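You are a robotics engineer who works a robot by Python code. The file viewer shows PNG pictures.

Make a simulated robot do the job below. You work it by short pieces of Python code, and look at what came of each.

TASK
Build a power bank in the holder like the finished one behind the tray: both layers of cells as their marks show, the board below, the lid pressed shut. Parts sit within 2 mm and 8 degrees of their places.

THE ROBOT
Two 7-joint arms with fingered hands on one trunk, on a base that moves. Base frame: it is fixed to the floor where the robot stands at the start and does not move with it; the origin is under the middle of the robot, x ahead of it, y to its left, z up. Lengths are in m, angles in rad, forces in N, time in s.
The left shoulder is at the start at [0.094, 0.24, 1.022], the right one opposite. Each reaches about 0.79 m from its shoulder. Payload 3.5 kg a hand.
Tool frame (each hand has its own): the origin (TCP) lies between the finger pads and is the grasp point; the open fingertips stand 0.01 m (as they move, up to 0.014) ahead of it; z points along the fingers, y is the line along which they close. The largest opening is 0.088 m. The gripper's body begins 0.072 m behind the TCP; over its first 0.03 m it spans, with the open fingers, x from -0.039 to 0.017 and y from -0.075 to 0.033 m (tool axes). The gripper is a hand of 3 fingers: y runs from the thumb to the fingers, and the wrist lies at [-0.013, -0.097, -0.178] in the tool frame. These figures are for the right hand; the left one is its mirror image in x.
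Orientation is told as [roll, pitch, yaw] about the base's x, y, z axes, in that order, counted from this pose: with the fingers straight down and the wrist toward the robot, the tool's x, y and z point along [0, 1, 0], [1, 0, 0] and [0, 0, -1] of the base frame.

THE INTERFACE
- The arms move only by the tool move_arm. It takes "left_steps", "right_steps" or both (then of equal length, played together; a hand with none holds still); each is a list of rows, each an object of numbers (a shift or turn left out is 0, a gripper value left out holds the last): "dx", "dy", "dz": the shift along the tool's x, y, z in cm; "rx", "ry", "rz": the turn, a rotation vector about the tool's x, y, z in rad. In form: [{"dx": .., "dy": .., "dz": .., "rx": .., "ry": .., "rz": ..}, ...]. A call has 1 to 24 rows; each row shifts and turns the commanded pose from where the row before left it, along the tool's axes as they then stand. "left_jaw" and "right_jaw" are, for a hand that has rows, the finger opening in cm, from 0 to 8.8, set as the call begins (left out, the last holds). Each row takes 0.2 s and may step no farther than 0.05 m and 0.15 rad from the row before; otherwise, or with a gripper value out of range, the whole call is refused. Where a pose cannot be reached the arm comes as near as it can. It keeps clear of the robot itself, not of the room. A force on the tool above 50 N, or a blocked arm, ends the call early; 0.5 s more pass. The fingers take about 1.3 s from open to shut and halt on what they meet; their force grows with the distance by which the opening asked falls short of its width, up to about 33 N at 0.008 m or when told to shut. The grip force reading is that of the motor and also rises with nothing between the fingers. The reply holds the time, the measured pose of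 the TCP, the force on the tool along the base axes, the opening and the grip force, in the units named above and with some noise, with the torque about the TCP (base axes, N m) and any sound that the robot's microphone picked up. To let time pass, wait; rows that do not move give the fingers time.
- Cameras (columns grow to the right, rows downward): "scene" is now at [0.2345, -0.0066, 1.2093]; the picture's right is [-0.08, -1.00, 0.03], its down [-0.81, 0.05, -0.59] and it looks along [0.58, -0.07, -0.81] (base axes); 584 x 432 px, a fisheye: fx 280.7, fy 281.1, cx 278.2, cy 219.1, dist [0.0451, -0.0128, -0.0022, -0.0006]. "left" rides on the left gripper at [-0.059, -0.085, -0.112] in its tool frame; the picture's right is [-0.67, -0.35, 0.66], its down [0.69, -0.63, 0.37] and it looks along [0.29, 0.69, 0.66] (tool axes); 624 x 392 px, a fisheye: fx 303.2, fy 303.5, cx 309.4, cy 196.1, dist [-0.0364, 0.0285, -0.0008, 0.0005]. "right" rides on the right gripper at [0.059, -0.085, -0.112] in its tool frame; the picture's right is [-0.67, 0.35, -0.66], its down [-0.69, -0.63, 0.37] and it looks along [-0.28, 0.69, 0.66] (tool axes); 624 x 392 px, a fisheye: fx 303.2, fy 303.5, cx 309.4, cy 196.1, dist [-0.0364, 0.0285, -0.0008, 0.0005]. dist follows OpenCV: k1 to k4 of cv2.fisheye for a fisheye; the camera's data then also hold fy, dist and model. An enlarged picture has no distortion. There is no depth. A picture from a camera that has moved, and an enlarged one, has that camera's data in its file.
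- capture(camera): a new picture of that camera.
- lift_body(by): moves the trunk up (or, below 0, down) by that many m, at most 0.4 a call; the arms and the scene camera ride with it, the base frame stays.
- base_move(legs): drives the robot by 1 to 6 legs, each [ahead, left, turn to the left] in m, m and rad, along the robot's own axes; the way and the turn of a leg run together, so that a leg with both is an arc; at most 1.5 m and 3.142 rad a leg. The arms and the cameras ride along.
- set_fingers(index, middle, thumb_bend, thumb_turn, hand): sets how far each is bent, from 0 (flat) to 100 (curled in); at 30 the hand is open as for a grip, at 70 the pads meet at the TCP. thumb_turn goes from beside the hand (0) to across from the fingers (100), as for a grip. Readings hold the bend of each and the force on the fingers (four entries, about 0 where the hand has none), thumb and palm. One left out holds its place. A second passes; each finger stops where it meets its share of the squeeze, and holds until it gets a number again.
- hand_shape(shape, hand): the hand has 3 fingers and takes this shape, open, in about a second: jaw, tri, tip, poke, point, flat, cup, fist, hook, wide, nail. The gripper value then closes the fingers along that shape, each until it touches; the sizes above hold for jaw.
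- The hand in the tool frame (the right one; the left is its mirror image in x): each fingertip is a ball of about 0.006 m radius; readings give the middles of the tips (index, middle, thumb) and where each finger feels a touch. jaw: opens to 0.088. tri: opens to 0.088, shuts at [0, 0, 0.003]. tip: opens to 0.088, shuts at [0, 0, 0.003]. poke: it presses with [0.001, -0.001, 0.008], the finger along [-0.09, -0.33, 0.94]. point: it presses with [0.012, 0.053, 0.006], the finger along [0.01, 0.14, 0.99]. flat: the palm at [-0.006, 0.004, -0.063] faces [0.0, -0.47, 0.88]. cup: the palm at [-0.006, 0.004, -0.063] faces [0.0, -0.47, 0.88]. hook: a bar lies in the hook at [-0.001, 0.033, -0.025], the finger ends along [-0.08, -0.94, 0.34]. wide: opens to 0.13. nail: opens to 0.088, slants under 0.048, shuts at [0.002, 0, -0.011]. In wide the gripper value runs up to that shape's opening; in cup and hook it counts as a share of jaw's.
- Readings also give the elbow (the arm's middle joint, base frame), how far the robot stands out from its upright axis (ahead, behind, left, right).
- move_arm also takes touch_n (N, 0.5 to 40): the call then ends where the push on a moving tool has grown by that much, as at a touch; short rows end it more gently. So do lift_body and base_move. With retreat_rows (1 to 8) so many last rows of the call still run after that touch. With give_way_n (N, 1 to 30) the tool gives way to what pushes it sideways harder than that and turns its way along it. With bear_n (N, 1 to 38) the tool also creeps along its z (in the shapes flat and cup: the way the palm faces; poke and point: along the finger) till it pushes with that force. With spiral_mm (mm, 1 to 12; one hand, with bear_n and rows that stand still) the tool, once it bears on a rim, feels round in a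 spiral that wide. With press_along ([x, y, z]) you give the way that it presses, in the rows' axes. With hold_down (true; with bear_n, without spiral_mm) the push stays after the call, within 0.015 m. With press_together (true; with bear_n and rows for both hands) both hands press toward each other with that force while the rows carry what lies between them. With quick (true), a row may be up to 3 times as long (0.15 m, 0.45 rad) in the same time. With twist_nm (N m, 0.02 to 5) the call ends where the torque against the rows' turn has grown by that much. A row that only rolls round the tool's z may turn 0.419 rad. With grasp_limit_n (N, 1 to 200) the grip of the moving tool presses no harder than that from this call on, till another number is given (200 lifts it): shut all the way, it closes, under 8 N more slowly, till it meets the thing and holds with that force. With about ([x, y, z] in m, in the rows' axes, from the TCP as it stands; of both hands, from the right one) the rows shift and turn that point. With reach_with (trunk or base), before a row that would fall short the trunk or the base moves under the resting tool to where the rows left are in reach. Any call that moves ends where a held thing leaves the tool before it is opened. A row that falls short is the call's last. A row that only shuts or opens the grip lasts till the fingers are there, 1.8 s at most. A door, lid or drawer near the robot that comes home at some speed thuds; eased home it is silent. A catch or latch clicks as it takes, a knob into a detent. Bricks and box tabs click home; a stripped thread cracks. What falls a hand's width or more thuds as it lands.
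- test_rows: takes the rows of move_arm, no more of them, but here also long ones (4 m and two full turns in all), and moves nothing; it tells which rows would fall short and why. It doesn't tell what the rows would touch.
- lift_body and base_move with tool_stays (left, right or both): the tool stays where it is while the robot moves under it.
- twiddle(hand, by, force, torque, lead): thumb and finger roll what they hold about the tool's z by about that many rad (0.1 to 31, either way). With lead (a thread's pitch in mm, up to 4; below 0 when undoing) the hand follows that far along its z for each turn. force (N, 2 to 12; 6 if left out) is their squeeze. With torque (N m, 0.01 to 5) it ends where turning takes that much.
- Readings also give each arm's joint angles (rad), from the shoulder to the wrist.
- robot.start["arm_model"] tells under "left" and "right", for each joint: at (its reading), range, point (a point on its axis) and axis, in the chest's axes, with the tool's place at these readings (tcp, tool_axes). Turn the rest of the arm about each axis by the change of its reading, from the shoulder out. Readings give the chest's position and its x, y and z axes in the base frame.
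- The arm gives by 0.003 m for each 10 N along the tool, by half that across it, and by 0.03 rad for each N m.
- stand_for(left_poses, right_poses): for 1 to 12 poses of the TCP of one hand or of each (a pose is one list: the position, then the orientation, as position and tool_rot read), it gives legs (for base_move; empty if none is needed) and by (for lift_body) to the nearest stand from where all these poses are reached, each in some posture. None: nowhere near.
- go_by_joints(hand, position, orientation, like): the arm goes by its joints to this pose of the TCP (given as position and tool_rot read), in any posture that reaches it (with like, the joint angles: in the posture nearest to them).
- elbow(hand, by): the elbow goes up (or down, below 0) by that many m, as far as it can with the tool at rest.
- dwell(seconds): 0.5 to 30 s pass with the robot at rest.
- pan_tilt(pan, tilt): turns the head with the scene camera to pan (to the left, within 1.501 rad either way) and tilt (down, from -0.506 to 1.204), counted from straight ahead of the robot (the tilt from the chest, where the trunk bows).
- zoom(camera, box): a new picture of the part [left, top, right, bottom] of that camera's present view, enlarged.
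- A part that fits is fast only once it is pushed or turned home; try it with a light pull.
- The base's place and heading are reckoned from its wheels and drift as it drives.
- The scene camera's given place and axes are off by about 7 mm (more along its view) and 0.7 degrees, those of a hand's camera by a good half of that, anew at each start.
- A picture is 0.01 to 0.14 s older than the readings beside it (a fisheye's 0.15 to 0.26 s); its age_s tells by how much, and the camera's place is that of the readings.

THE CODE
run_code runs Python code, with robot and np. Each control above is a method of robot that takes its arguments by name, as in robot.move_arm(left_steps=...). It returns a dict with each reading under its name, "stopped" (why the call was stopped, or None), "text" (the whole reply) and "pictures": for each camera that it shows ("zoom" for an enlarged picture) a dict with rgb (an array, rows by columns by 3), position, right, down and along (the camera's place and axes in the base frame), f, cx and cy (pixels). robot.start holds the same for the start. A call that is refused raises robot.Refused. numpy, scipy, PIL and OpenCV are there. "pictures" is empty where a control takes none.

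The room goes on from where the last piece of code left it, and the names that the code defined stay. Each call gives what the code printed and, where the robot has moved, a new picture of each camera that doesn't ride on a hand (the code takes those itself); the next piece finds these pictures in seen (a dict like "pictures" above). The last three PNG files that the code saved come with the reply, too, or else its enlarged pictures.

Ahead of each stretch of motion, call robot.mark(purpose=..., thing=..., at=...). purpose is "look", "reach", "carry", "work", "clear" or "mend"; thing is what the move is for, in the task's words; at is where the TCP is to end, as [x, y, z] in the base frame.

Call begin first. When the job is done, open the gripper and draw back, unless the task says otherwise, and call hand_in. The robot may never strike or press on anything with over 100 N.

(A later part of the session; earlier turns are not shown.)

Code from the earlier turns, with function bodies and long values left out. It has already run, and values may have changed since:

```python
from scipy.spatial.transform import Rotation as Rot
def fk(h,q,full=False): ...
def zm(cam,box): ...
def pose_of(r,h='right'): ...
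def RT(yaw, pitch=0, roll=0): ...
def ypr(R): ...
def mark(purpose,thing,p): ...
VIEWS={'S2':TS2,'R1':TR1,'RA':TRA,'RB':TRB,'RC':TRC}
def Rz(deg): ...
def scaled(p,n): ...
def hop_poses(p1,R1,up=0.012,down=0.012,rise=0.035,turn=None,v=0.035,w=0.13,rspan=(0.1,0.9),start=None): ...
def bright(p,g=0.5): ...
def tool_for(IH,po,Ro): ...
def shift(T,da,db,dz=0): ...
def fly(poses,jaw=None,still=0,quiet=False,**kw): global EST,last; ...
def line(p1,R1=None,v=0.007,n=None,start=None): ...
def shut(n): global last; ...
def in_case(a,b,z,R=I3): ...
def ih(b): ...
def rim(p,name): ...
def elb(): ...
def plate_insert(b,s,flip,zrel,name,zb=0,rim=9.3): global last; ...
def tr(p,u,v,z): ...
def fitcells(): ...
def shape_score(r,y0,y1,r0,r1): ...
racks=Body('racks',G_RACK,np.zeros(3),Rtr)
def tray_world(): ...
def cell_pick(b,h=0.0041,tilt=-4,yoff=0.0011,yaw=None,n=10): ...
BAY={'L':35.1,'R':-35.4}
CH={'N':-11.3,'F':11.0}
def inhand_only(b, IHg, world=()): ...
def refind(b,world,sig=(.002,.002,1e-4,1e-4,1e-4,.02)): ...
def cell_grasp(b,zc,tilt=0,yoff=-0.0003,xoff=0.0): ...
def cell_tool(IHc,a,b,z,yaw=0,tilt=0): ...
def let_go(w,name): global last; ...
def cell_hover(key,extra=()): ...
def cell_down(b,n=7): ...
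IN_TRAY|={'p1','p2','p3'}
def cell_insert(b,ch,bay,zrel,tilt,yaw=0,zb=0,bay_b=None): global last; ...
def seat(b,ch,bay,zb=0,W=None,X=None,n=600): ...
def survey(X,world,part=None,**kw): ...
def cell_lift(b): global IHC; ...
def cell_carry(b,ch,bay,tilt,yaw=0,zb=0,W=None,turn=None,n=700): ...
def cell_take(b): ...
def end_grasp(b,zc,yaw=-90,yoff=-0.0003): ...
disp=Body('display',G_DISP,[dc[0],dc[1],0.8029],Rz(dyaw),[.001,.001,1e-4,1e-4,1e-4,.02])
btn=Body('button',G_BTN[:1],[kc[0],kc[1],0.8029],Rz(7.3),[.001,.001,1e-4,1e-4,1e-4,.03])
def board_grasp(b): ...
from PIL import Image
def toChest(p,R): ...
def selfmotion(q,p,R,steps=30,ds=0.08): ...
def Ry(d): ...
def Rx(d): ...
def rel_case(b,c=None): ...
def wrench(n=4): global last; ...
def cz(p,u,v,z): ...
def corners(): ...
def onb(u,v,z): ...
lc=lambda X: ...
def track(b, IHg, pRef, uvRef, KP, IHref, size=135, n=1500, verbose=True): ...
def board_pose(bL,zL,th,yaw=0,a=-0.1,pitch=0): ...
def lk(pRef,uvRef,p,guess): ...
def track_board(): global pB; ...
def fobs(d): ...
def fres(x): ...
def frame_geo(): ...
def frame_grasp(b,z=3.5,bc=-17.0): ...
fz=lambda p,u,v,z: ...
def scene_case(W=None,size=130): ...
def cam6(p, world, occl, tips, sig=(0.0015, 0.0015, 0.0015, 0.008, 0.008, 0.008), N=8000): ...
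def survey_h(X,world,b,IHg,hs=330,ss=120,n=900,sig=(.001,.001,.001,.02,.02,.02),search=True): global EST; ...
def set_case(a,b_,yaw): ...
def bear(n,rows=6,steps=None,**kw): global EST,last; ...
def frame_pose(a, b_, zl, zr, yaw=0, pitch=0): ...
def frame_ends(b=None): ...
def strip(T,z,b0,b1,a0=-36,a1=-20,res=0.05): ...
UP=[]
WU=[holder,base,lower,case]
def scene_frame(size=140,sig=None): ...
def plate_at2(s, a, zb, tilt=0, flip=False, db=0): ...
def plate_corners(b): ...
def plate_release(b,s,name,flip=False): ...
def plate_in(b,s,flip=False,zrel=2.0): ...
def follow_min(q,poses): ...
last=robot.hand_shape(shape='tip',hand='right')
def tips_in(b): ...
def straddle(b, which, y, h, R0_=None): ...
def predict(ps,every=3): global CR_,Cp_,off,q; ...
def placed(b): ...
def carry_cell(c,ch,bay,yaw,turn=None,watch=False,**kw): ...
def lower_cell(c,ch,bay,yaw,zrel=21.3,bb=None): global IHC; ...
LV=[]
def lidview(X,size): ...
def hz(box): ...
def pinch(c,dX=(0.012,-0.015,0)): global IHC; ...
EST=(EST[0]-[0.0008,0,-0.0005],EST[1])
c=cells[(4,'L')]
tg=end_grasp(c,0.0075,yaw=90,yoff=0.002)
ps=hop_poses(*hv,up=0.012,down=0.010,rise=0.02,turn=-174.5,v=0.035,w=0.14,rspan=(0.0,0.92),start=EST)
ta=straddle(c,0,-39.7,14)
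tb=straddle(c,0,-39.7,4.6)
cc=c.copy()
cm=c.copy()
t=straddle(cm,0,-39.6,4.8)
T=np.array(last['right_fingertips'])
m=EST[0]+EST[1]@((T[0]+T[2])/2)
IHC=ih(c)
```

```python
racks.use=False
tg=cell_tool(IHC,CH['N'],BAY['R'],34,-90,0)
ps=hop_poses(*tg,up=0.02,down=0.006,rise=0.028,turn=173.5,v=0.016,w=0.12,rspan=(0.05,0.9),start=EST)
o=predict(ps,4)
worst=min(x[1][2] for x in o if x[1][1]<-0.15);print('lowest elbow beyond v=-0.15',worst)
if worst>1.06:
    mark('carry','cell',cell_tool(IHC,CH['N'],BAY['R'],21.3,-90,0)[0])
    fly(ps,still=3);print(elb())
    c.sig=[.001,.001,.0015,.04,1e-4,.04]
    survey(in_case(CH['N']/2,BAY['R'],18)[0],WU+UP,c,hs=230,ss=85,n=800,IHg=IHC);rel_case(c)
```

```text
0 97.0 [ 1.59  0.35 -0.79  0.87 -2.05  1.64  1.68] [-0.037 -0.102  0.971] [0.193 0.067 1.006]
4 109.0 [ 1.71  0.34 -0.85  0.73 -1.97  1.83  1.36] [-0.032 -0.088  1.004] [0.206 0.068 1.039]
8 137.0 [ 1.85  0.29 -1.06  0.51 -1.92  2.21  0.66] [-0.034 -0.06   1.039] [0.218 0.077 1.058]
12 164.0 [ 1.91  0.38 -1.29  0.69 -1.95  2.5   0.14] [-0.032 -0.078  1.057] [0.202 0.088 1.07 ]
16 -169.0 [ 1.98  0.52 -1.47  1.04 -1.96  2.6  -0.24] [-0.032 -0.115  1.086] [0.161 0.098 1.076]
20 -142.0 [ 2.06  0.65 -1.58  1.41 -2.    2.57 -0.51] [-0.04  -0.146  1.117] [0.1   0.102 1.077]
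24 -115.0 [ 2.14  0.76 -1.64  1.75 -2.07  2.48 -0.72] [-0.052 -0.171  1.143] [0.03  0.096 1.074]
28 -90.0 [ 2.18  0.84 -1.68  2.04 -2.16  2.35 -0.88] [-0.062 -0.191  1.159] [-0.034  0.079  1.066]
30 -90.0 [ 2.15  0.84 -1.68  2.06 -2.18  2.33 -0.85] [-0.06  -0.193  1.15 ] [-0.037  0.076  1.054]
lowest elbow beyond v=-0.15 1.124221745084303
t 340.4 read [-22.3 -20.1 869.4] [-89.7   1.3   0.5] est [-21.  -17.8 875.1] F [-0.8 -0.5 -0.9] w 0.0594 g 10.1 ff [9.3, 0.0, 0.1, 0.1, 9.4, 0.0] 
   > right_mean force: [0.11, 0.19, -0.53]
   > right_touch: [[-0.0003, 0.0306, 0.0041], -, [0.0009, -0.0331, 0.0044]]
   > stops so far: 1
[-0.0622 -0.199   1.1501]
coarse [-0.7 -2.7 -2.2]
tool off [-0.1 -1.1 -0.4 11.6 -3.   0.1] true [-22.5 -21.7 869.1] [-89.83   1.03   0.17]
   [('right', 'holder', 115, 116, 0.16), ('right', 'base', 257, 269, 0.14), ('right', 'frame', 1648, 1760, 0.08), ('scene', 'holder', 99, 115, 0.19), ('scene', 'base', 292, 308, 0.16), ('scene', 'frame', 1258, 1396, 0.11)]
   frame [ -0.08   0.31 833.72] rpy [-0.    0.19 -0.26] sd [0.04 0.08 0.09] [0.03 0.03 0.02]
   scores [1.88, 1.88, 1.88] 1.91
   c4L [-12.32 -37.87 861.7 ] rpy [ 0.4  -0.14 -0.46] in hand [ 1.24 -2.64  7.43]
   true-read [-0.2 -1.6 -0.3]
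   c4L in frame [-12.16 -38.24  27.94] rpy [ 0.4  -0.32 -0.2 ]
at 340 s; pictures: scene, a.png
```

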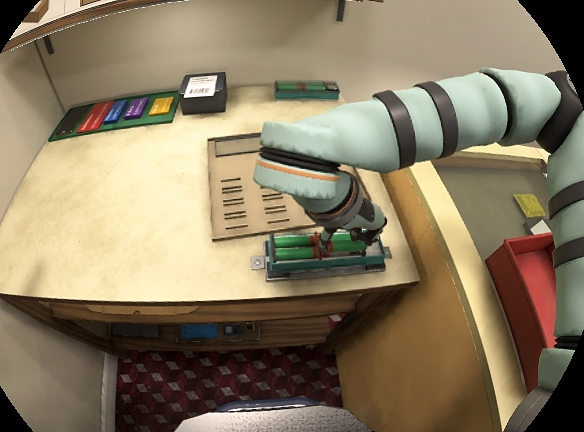

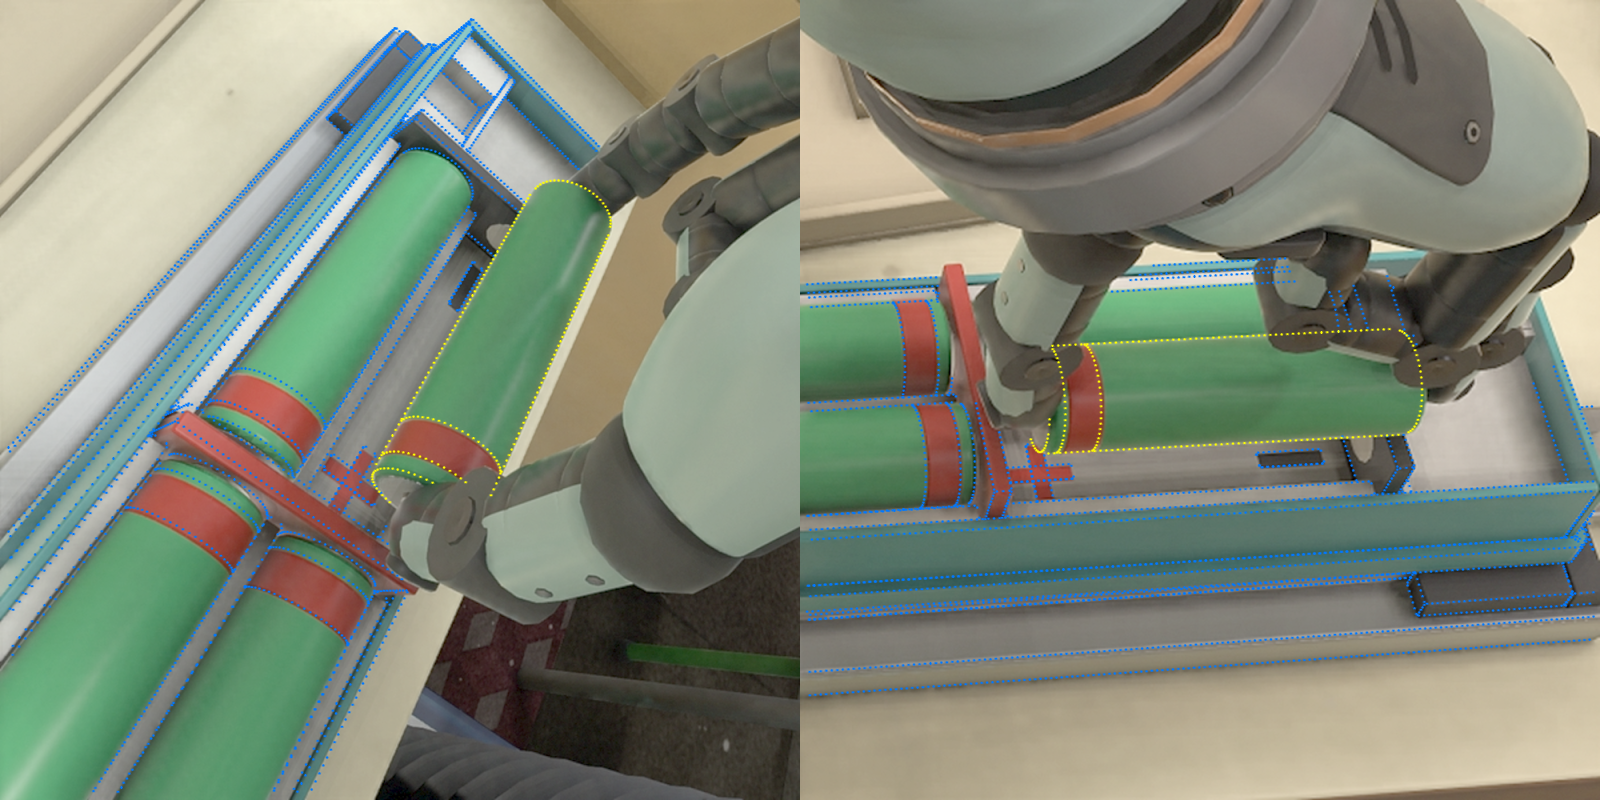

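```python
IHC=ih(c);print(last['right_fingertips'])
survey(in_case(CH['N']/2,BAY['R'],18)[0],WU+UP,c,hs=230,ss=85,n=800,IHg=IHC);rel_case(c)
lower_cell(c,'N','R',-90,bb=-35.6,zrel=21.0)
```

```text
[[-0.0002, 0.0341, 0.0029], [-0.0075, -0.0022, -0.0492], [-0.0004, -0.0375, 0.0034]]
coarse [-0.1 -1.6 -0.2]
tool off [ 0.  -0.   0.3  5.3 -0.4 -0.8] true [-22.5 -22.4 868.9] [-89.87   1.33   0.2 ]
   [('right', 'holder', 115, 116, 0.15), ('right', 'base', 261, 269, 0.16), ('right', 'frame', 1696, 1760, 0.07), ('scene', 'holder', 95, 115, 0.19), ('scene', 'base', 291, 308, 0.16), ('scene', 'frame', 1255, 1398, 0.11)]
   frame [ -0.09   0.35 833.75] rpy [-0.    0.18 -0.26] sd [0.04 0.08 0.09] [0.03 0.03 0.02]
   scores [2.07, 2.07, 2.07] 2.11
   c4L [-12.36 -38.2  861.84] rpy [ 0.58 -0.16 -0.56] in hand [ 1.25 -2.94  7.11]
   true-read [-0.2 -2.3 -0.5]
   c4L in frame [-12.18 -38.6   28.06] rpy [ 0.58 -0.34 -0.3 ]
t 341.9 read [-22.1 -19.4 862.7] [-89.6   0.9   0.3] est [-21.7 -19.3 861.9] F [-0.2  0.2  0.3] w 0.0594 g 9.6 ff [9.3, 0.1, 0.1, 0.0, 9.4, 0.1] 
   > right_touch: [[0.0, 0.0308, 0.0029], -, [0.0, -0.0343, 0.0043]]
   > stops so far: 1
coarse [-0.1 -1.1  0.4]
tool off [-0.1  0.4  0.1  1.4 -2.8 -4.9] true [-22.2 -20.6 862.5] [-89.85   0.83   0.16]
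   [('right', 'holder', 115, 116, 0.21), ('right', 'base', 248, 258, 0.1), ('right', 'frame', 1589, 1636, 0.07), ('scene', 'holder', 95, 114, 0.19), ('scene', 'base', 291, 306, 0.14), ('scene', 'frame', 1182, 1310, 0.11)]
   frame [ -0.08   0.43 833.76] rpy [ 0.    0.17 -0.24] sd [0.04 0.08 0.09] [0.03 0.03 0.02]
   scores [2.06, 2.06, 2.06] 2.05
   c4L [-11.82 -36.42 855.4 ] rpy [ 0.56 -0.12 -0.37] in hand [ 1.45 -2.98  7.11]
   true-read [-0.1 -1.2 -0.2]
   c4L in frame [-11.65 -36.9   21.61] rpy [ 0.56 -0.29 -0.13]
at 342 s; pictures: scene, a.png
```

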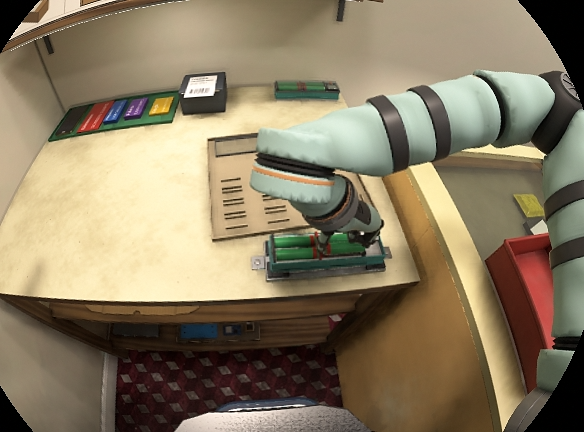

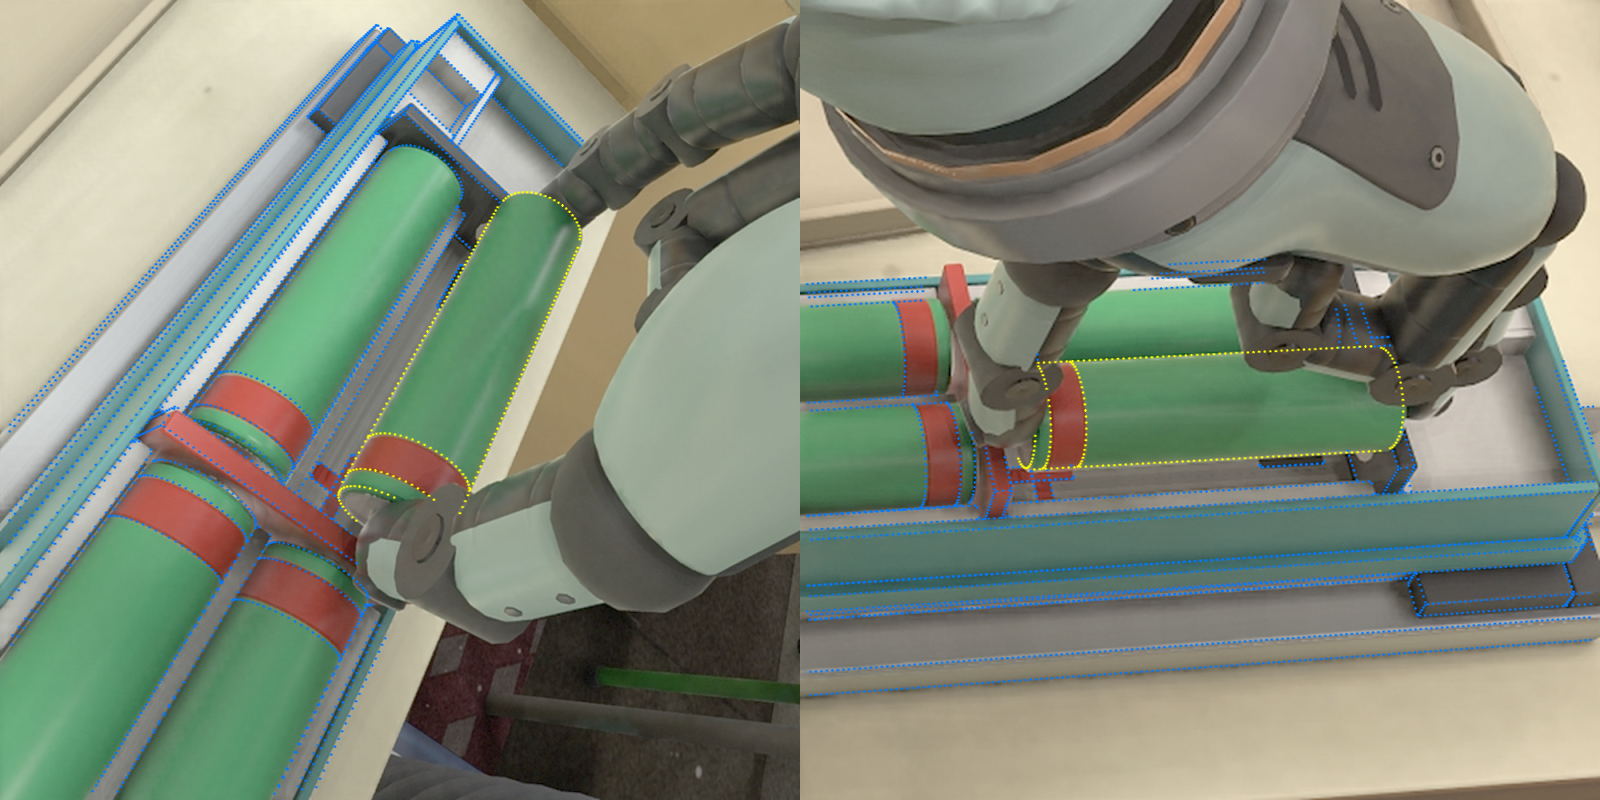

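```python
fly(line(*shift(EST,0.2,1.2,-0.3),n=1),still=1,touch_n=3)
let_go(7.9,'cell')
seat(c,'N','R',W=WU+UP,n=800);rel_case(c)
```

```text
t 342.4 read [-20.1 -18.  861.6] [-89.6   0.9   0.3] est [-22.  -19.4 862.2] F [ 0.4 -1.1 -0.5] w 0.0594 g 10.5 ff [9.2, 0.0, 0.1, 0.0, 9.4, 0.0] 
   > right_touch: [[-0.0002, 0.0309, 0.0031], -, [-0.0002, -0.0345, 0.0038]]
   > stops so far: 1
t 343.7 read [-20.1 -18.  861.7] [-89.6   0.9   0.3] est [-22.  -19.4 862.2] F [-0.1  0.6  0.8] w 0.0784 g 0.0 ff [0.0, 0.0, 0.0, 0.0, 0.0, 0.0] 
   > right_mean force: [0.02, 0.18, -0.23]
   > stops so far: 1
coarse [-1.1 -1.  -0.8]
tool off [-0.1  0.9  0.3 -1.4 -2.6  0.3] true [-22.3 -19.3 861.2] [-89.83   0.75   0.3 ]
   [('right', 'holder', 52, 54, 0.12), ('right', 'base', 186, 186, 0.07), ('right', 'frame', 1337, 1428, 0.07), ('right', 'c4L', 200, 213, 0.08), ('scene', 'holder', 56, 64, 0.19), ('scene', 'base', 259, 260, 0.1), ('scene', 'frame', 953, 1075, 0.1), ('scene', 'c4L', 137, 149, 0.1)]
   frame [ -0.16   0.44 833.8 ] rpy [ 0.01  0.15 -0.22] sd [0.04 0.12 0.09] [0.03 0.03 0.03]
   c4L [-11.84 -34.31 842.25] rpy [-0.29  0.17 -0.29] sd [0.05 0.13 0.11] [0.15 0.01 0.09]
   true-read [-2.3 -1.3 -0.5]
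   c4L in frame [-11.58 -34.78   8.42] rpy [-0.3   0.02 -0.08]
at 344 s; pictures: scene, a.png
```

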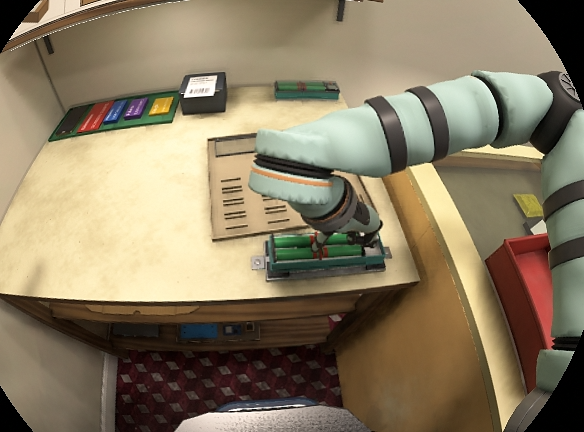

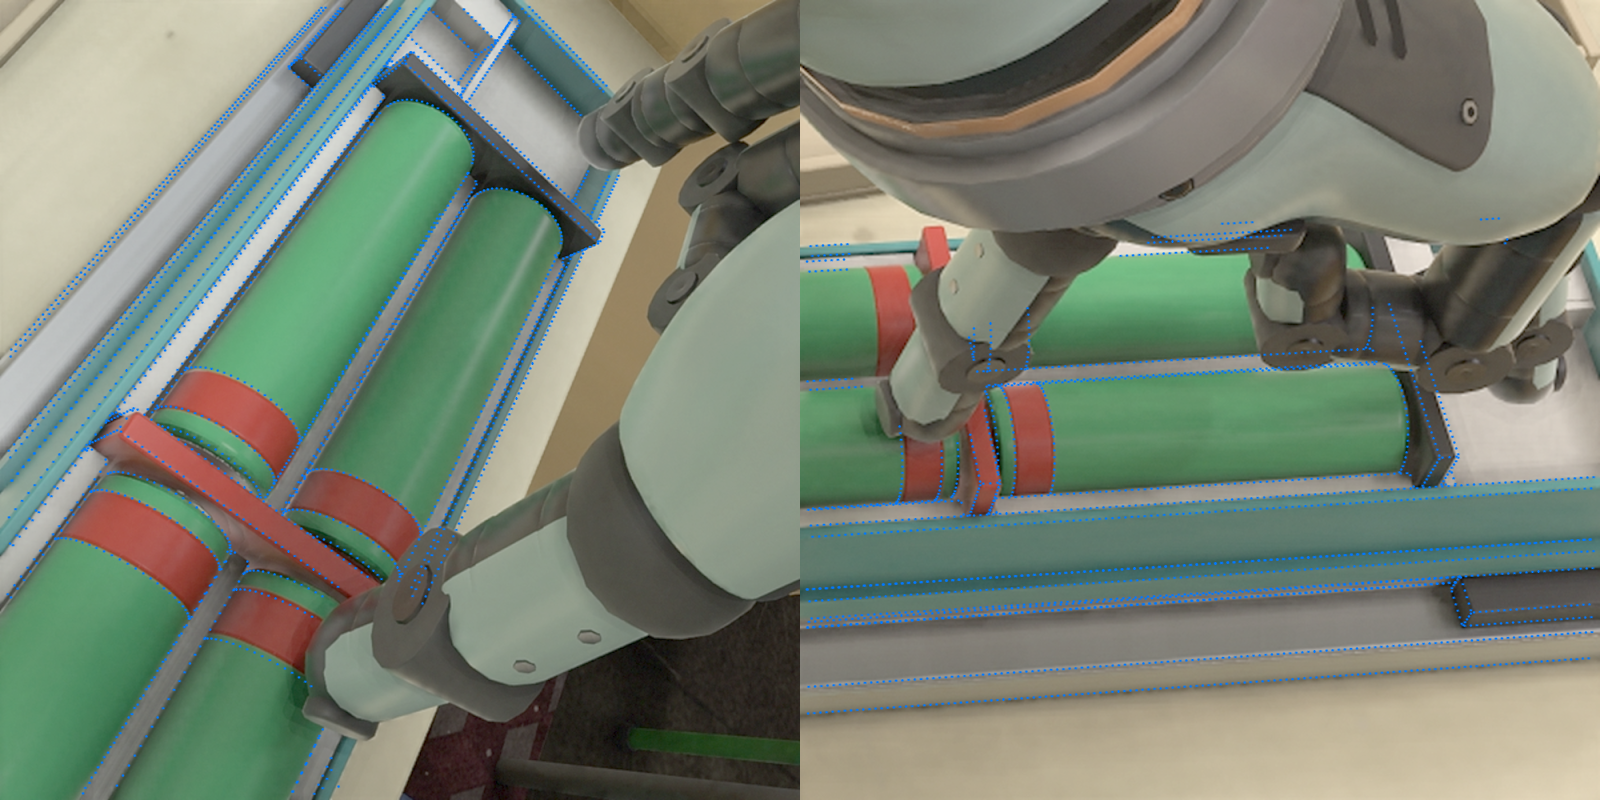

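```python
placed(c)
s=zm('scene',[300,66,350,116]);a=bright(scaled(s,900),0.6)
s=zm('scene',[268,52,348,132]);b=bright(scaled(s,900),0.6)
Image.fromarray(np.concatenate([a['rgb'],b['rgb']],1)).save('a.png')
Image.fromarray(bright(scaled(LV[2],900),0.6)['rgb']).save('b.png')
for b in (disp,btn):
    print(b.name,b.p*1e3,Rot.from_matrix(b.R).as_euler('xyz',degrees=True),b.use,b.sig)
    for g in b.geo: print('  ',g)
print(VIEWS.keys())
```

```text
display [291.9484 -66.3278 803.0474] [-0.0015  0.     -4.1893] True None
   ('box', array([0.    , 0.    , 0.0086]), array([0.0158, 0.0151, 0.0086]))
   ('box', array([0.    , 0.    , 0.0171]), array([0.0133, 0.0107, 0.    ]))
button [248.1001 -53.7343 802.8564] [ 0.0002 -0.0006  7.3632] True None
   ('box', array([0.    , 0.    , 0.0075]), array([0.0069, 0.0069, 0.0075]))
dict_keys(['S2', 'R1', 'RA', 'RB', 'RC', 'RD'])
at 344 s; pictures: a.png, b.png
```

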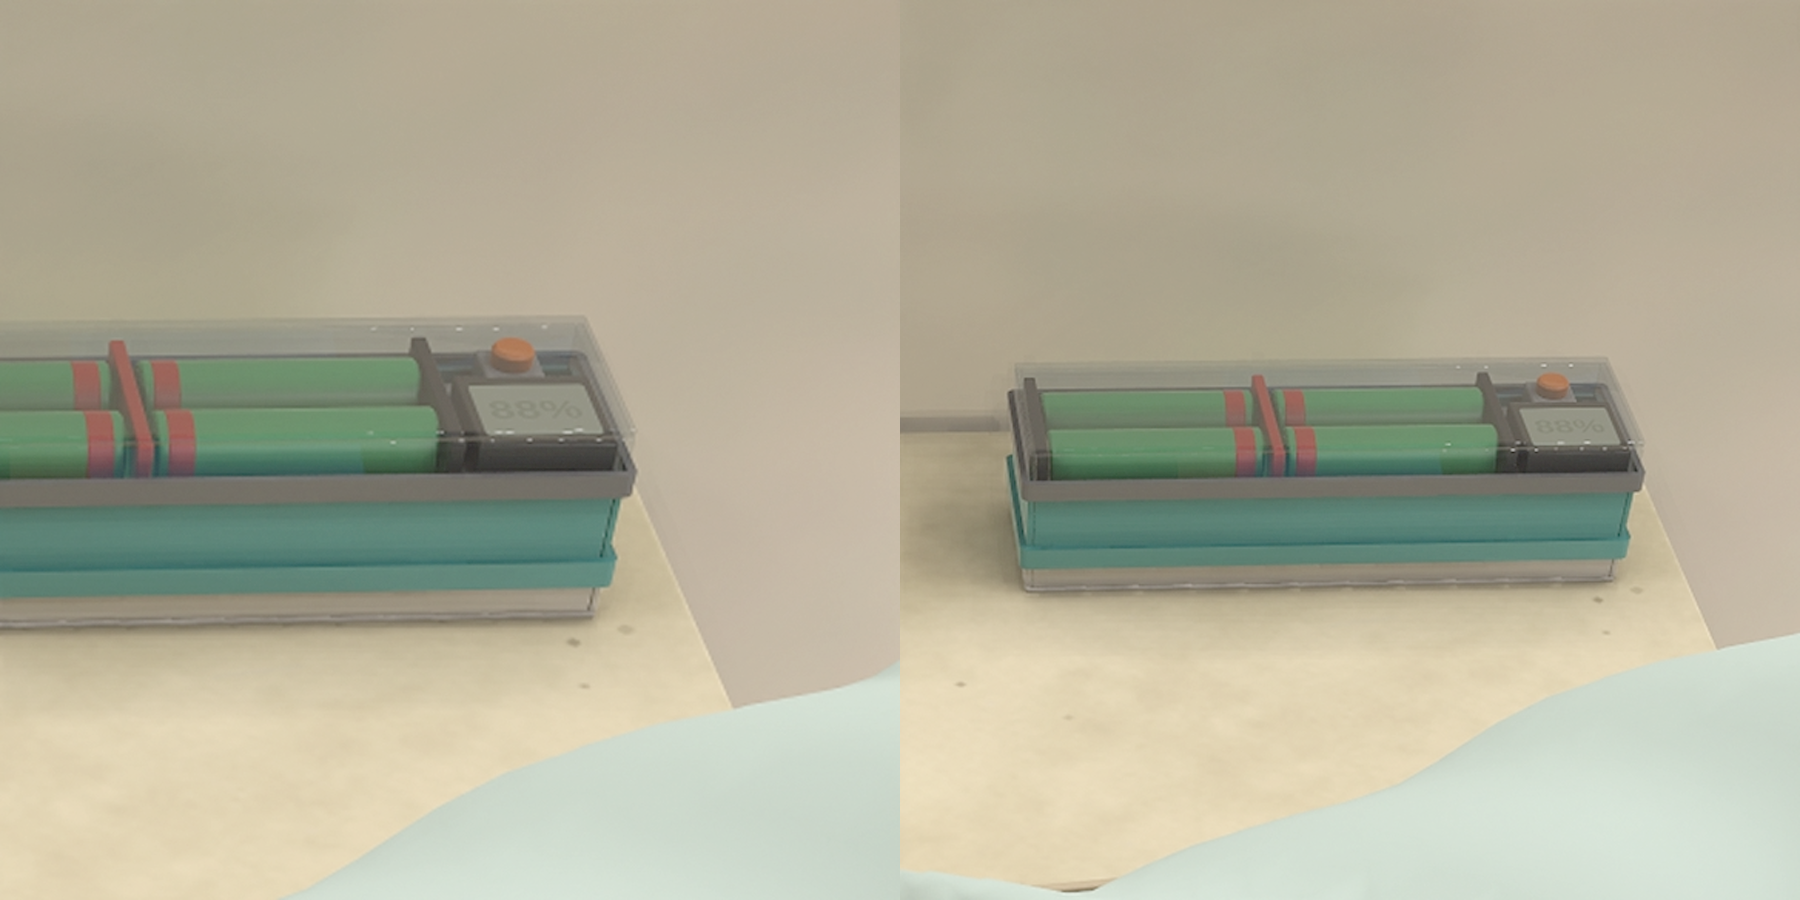

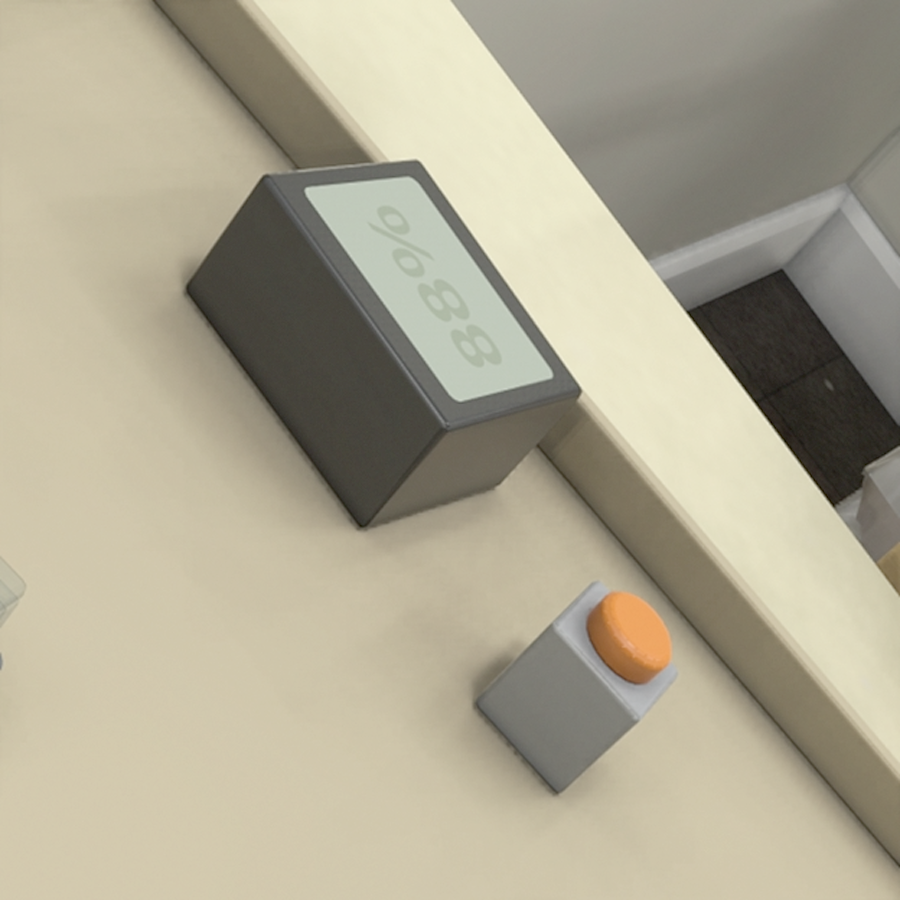

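```python
def pinch_pose(b,yaw,pitch,roll,h,zt=0.003,y=0.0):
    R=RT(yaw,pitch,roll);return b.p+b.R@np.array([0,0,h])-R@np.array([0,y,zt]),R
for pitch,roll in ((5,0),(5,8),(5,-8),(8,12),(8,-12)):
    tg=pinch_pose(btn,-82.6,pitch,roll,0.0115)
    wr=tg[0]+tg[1]@np.array([-0.013,-0.097,-0.178]);print(pitch,roll,'wrist',wr.round(3),'dist',np.linalg.norm(wr-[-0.3325,-0.1179,1.0337]).round(3))
    IHb=(tg[1].T@(btn.p-tg[0]),tg[1].T@btn.R)
    pl=tool_for(IHb,*in_case(16.8,-91.5,2.5,Rz(90)))
    p1=hop_poses(tg[0]+[0,0,0.025],tg[1],up=0.01,down=0.008,rise=0.01,start=EST)+[tg]
    p2=hop_poses(pl[0]+[0,0,0.025],pl[1],up=0.02,down=0.008,rise=0.01,start=tg)+[pl]
    q=np.array(last['right_joint angles']);pc=toChest(*pose_of(last))[0];off=fk('right',q,True)[0]-pc
    o=follow_min(q,p1+p2);print('   pick',o[len(p1)-1][0].round(2),o[len(p1)-1][1].round(3));print('   place',ypr(pl[1]).round(1),o[-1][0].round(2),o[-1][1].round(3))
```

```text
5 0 wrist [0.225 0.025 1.003] dist 0.576
   pick [ 1.94  0.45 -1.84  0.68 -2.19  1.91 -1.7 ] [-0.03  -0.102  1.058]
   place [0.7 5.2 0. ] [ 2.08  1.42 -1.82  2.43 -2.47  1.34 -1.91] [-0.155 -0.341  1.14 ]
5 8 wrist [0.2   0.022 1.   ] dist 0.551
   pick [ 1.94  0.58 -1.78  0.95 -2.28  1.83 -1.43] [-0.031 -0.138  1.069]
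   place [0.7 5.2 8. ] [ 1.99  1.52 -1.76  2.44 -2.43  1.18 -1.87] [-0.178 -0.361  1.128]
5 -8 wrist [0.25  0.028 1.003] dist 0.601
   pick [ -12.12  204.81    3.21    1.57 -172.   -101.45 -149.12] [-0.456  0.173  1.037]
   place [ 0.7  5.2 -8. ] [ 679.54  208.17  -63.25  -54.16 -198.69  -97.48 -160.71] [-0.139 -0.293  0.877]
8 12 wrist [0.189 0.011 1.001] dist 0.538
   pick [ 1.92  0.65 -1.73  1.07 -2.31  1.78 -1.31] [-0.034 -0.16   1.07 ]
   place [ 0.7  8.2 12. ] [ 1.91  1.55 -1.69  2.4  -2.31  1.11 -1.91] [-0.186 -0.369  1.121]
8 -12 wrist [0.264 0.02  1.006] dist 0.613
   pick [-72.68   7.55 -85.15 -44.7  -82.99  24.65 -56.7 ] [-0.371 -0.399  1.139]
   place [  0.7   8.2 -12. ] [ -280.66  -704.5    381.93 -1886.93  -789.33   482.35   162.88] [-0.246  0.171  0.994]
at 344 s; pictures: none, as the robot has not moved
```

```python
tg=pinch_pose(btn,-82.6,7,0,0.0115);hv=(tg[0]+[0,0,0.024],tg[1])
ps=hop_poses(*hv,up=0.012,down=0.008,rise=0.008,v=0.035,start=EST)
mark('reach','button',tg[0])
fly(ps[:2],quiet=True);fly(ps[2:],jaw=2.4,still=3);print(elb(),last['right_fingertips'])
survey((btn.p+disp.p)/2+[0,0,0.01],[disp,btn],hs=200,ss=50,n=800);tips_in(btn)
```

```text
t 347.3 read [250.4 -47.7 844.1] [-82.    7.    0.1] est [248.1 -54.1 841.3] F [0.8 0.9 0.3] w 0.0213 g 0.1 ff [0.1, 0.0, 0.1, 0.1, 0.1, 0.0] 
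   > right_mean force: [-0.08, -0.18, 0.0]
   > stops so far: 1
[-0.0324 -0.1028  1.0798] [[0.0006, 0.0187, 0.0038], [-0.0072, -0.0031, -0.0399], [-0.0001, -0.0179, 0.0025]]
coarse [3.2 4.  1. ]
tool off [-0.1 -0.4 -0.3  5.8  2.   1.7] true [251.8 -47.9 843.2] [-82.51   7.34  -0.07]
   [('right', 'display', 286, 307, 0.14), ('right', 'button', 76, 101, 0.11), ('scene', 'display', 243, 284, 0.14), ('scene', 'button', 106, 123, 0.21)]
   true-read [ 1.4 -0.2 -0.9]
   index [  5.05 -12.74  34.18] thumb [ 4.27 23.39 40.15]
at 347 s; pictures: scene, a.png
```

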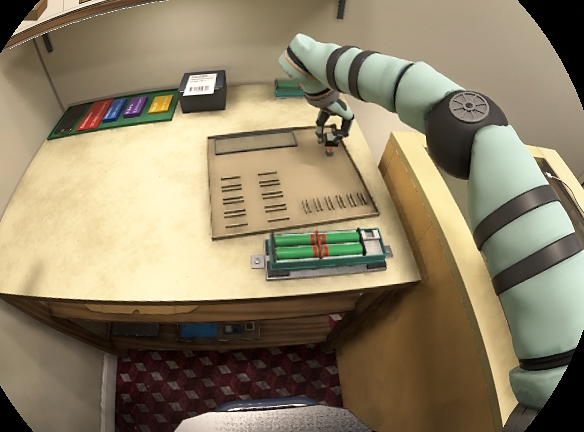

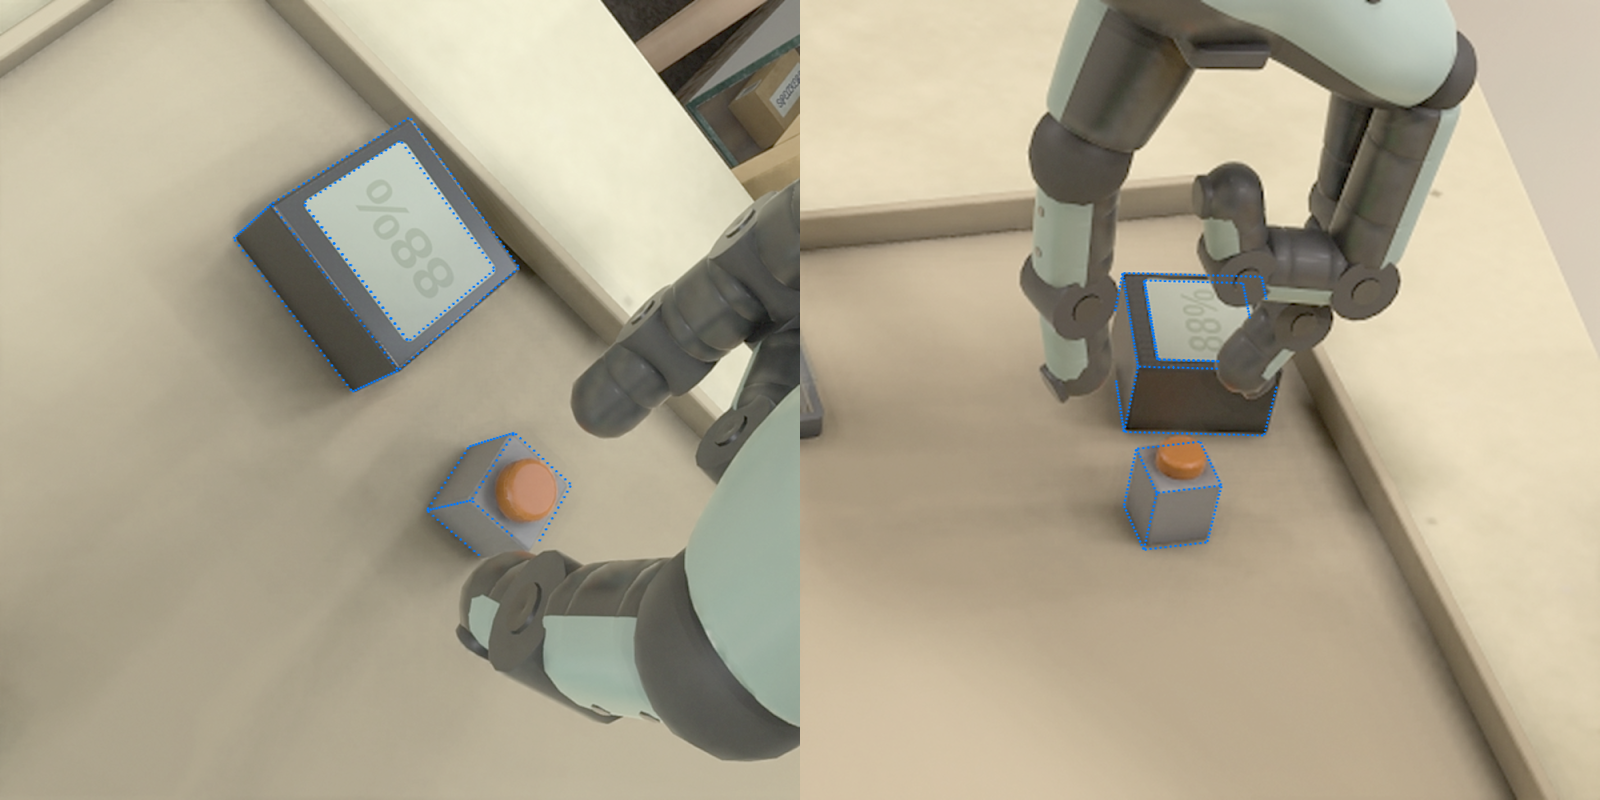

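```python
def around(b,R,h,x=0.,y=0.):
    T=np.array(last['right_fingertips']);return b.p+b.R@np.array([x,y,h])/1e3-R@((T[0]+T[2])/2),R
R=RT(-82.9,4,0)
ta=around(btn,R,26);tb=around(btn,R,12.2)
fly(line(*ta,v=0.007)+line(*tb,v=0.005,start=ta),still=2,touch_n=3)
survey((btn.p+disp.p)/2+[0,0,0.01],[disp,btn],hs=200,ss=50,n=800);tips_in(btn)
```

```text
t 349.3 read [247.7 -55.  817.4] [-82.4   3.7   0.2] est [247.8 -53.6 818.2] F [-0.2  0.4 -0.1] w 0.0213 g 0.1 ff [0.0, 0.0, 0.0, 0.0, 0.0, 0.0] 
   > right_mean force: [-0.12, 0.19, -0.19]
   > stops so far: 1
coarse [ 1.2 -2.  -2.1]
tool off [ 0.1  0.1  0.3  2.4 -0.6 -0.1] true [249.1 -56.5 815.7] [-82.9    4.13   0.05]
   [('right', 'display', 276, 307, 0.06), ('right', 'button', 59, 94, 0.09), ('scene', 'display', 161, 203, 0.16), ('scene', 'button', 89, 108, 0.18)]
   true-read [ 1.4 -1.5 -1.7]
   index [  1.15 -21.27   7.68] thumb [ 0.62 15.15 11.61]
at 349 s; pictures: scene, a.png
```

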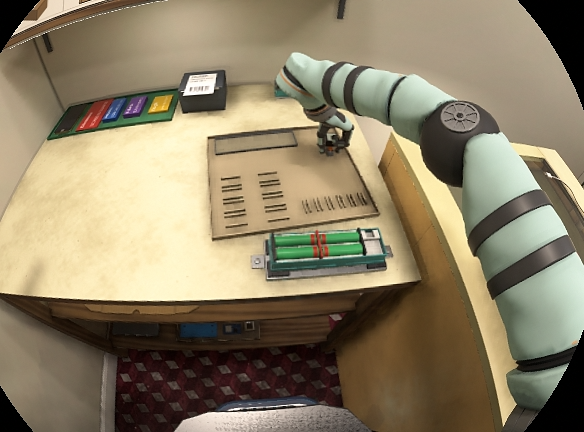

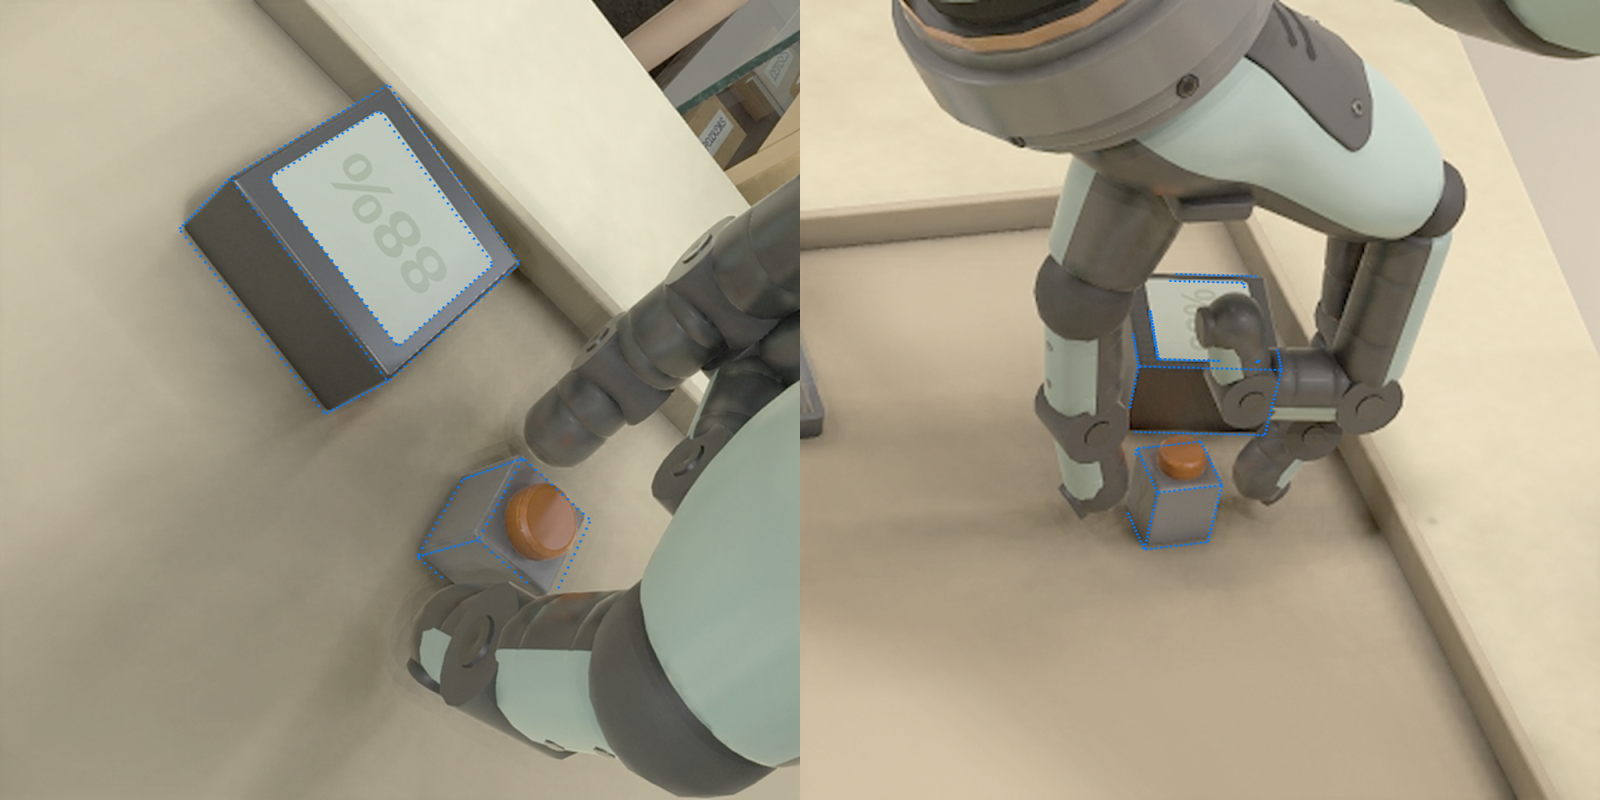

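```python
btn.sig=[.001,.001,.0002,1e-4,1e-4,.03]
survey((btn.p+disp.p)/2+[0,0,0.01],[disp,btn],hs=200,ss=50,n=800);btn.sig=None;tips_in(btn)
print(btn.p*1e3,Rot.from_matrix(btn.R).as_euler('xyz',degrees=True))
t=around(btn,EST[1],11.8);print((t[0]-EST[0])*1e3)
fly(line(*t,n=2),still=2,touch_n=3)
survey((btn.p+disp.p)/2+[0,0,0.01],[disp,btn],hs=200,ss=50,n=800);tips_in(btn)
```

```text
coarse [ 0.3 -0.3 -0.5]
tool off [ 0.1 -0.   0.2  1.3  1.2  1.2] true [249.1 -56.6 815.7] [-82.84   4.22  -0.01]
   [('right', 'display', 278, 307, 0.05), ('right', 'button', 69, 94, 0.15), ('scene', 'display', 158, 200, 0.17), ('scene', 'button', 88, 108, 0.15)]
   button [256.51 -76.91 802.8 ] rpy [ 0.   -0.    7.01] sd [0.11 0.09 0.12] [0.01 0.01 0.56]
   true-read [ 1.4 -1.6 -1.7]
   index [  0.98 -21.04   7.73] thumb [ 0.72 15.37 11.72]
[248.1322 -54.0426 802.8026] [ 0.0002 -0.0007  7.8545]
[-1.2298  2.6918  2.0767]
t 350.3 read [246.8 -54.5 819.2] [-82.4   3.7   0.2] est [247.9 -53.9 817.8] F [0.5 0.2 1.1] w 0.0213 g 0.0 ff [0.0, 0.0, 0.0, 0.0, 0.0, 0.0] 
   > right_mean force: [-0.04, -0.29, -0.2]
   > stops so far: 1
coarse [-0.1 -0.4 -0.2]
tool off [ 0.   0.3  0.6  0.8 -0.1  0.1] true [247.9 -55.  818.1] [-82.84   4.26   0.  ]
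   [('right', 'display', 278, 307, 0.05), ('right', 'button', 70, 101, 0.13), ('scene', 'display', 157, 227, 0.11), ('scene', 'button', 91, 114, 0.1)]
   true-read [ 1.  -0.5 -1.1]
   index [ -0.01 -19.29  10.09] thumb [-0.27 17.12 14.1 ]
at 350 s; pictures: scene, a.png
```

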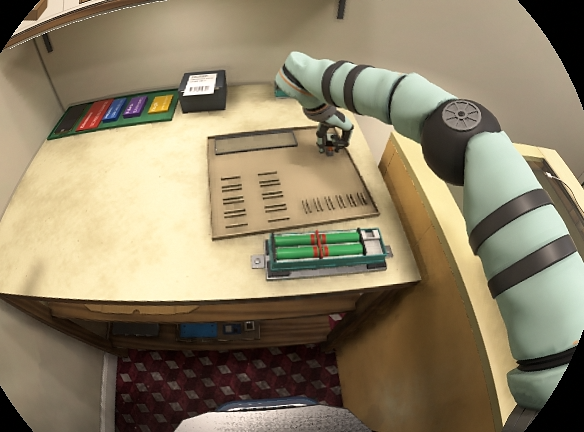

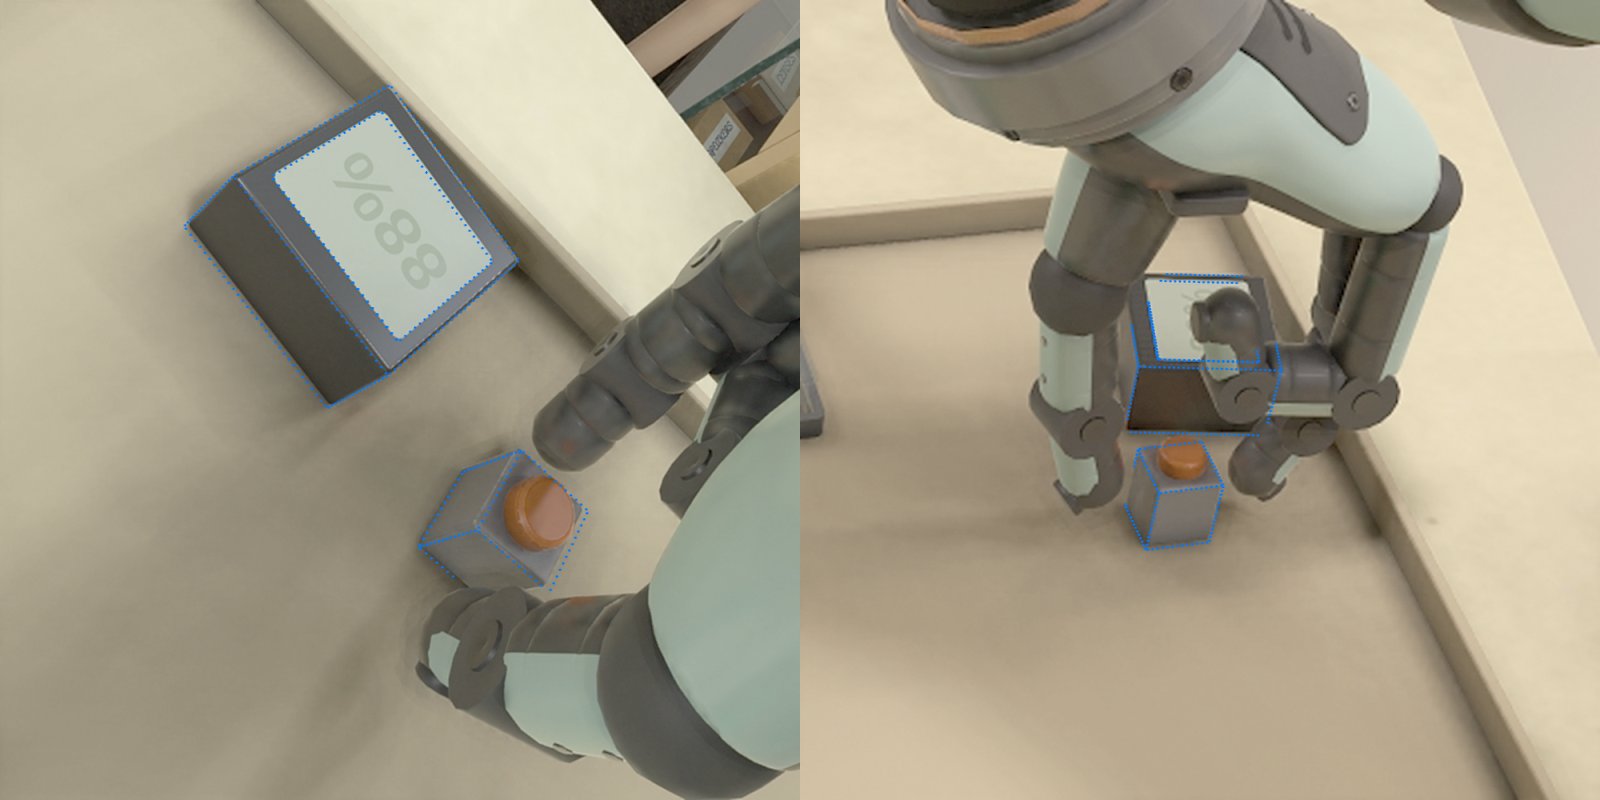

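```python
shut(7)
btn.sig=[.001,.001,.0005,.04,.04,.04];btn.half=0.016
survey((btn.p+disp.p)/2+[0,0,0.01],[disp],btn,hs=200,ss=50,n=800,IHg=ih(btn));tips_in(btn);IHB=ih(btn)
```

```text
t 351.6 read [246.8 -54.2 819.4] [-82.4   3.7   0.2] est [247.9 -55.  818.1] F [-0.5  0.1 -0.5] w 0.0091 g 6.6 ff [6.7, 0.0, 0.0, 0.0, 6.6, 0.0] 
   > right_mean force: [-0.21, -0.11, 0.26]
   > right_touch: [[0.001, 0.0075, 0.0042], -, [-0.0002, -0.0069, 0.0019]]
   > stops so far: 1
   tips [[0.0005, 0.0104, 0.0039], [-0.0068, -0.003, -0.0439], [-0.0001, -0.0111, 0.0019]]
coarse [-0.   0.1 -0.6]
tool off [0.1 0.1 0.3 0.4 0.1 1.2] true [247.9 -54.9 817.9] [-82.77   4.29   0.  ]
   [('right', 'display', 282, 307, 0.05), ('scene', 'display', 108, 142, 0.14)]
   scores [1.6, 1.6, 1.6] 1.63
   button [257.31 -74.83 802.78] rpy [ 4.44 -0.95  6.28] in hand [ 1.39 -1.64 15.25]
   true-read [ 1.1 -0.7 -1.5]
   index [ -0.7  -12.01  11.39] thumb [-1.28  9.5  13.34]
at 352 s; pictures: scene, a.png
```

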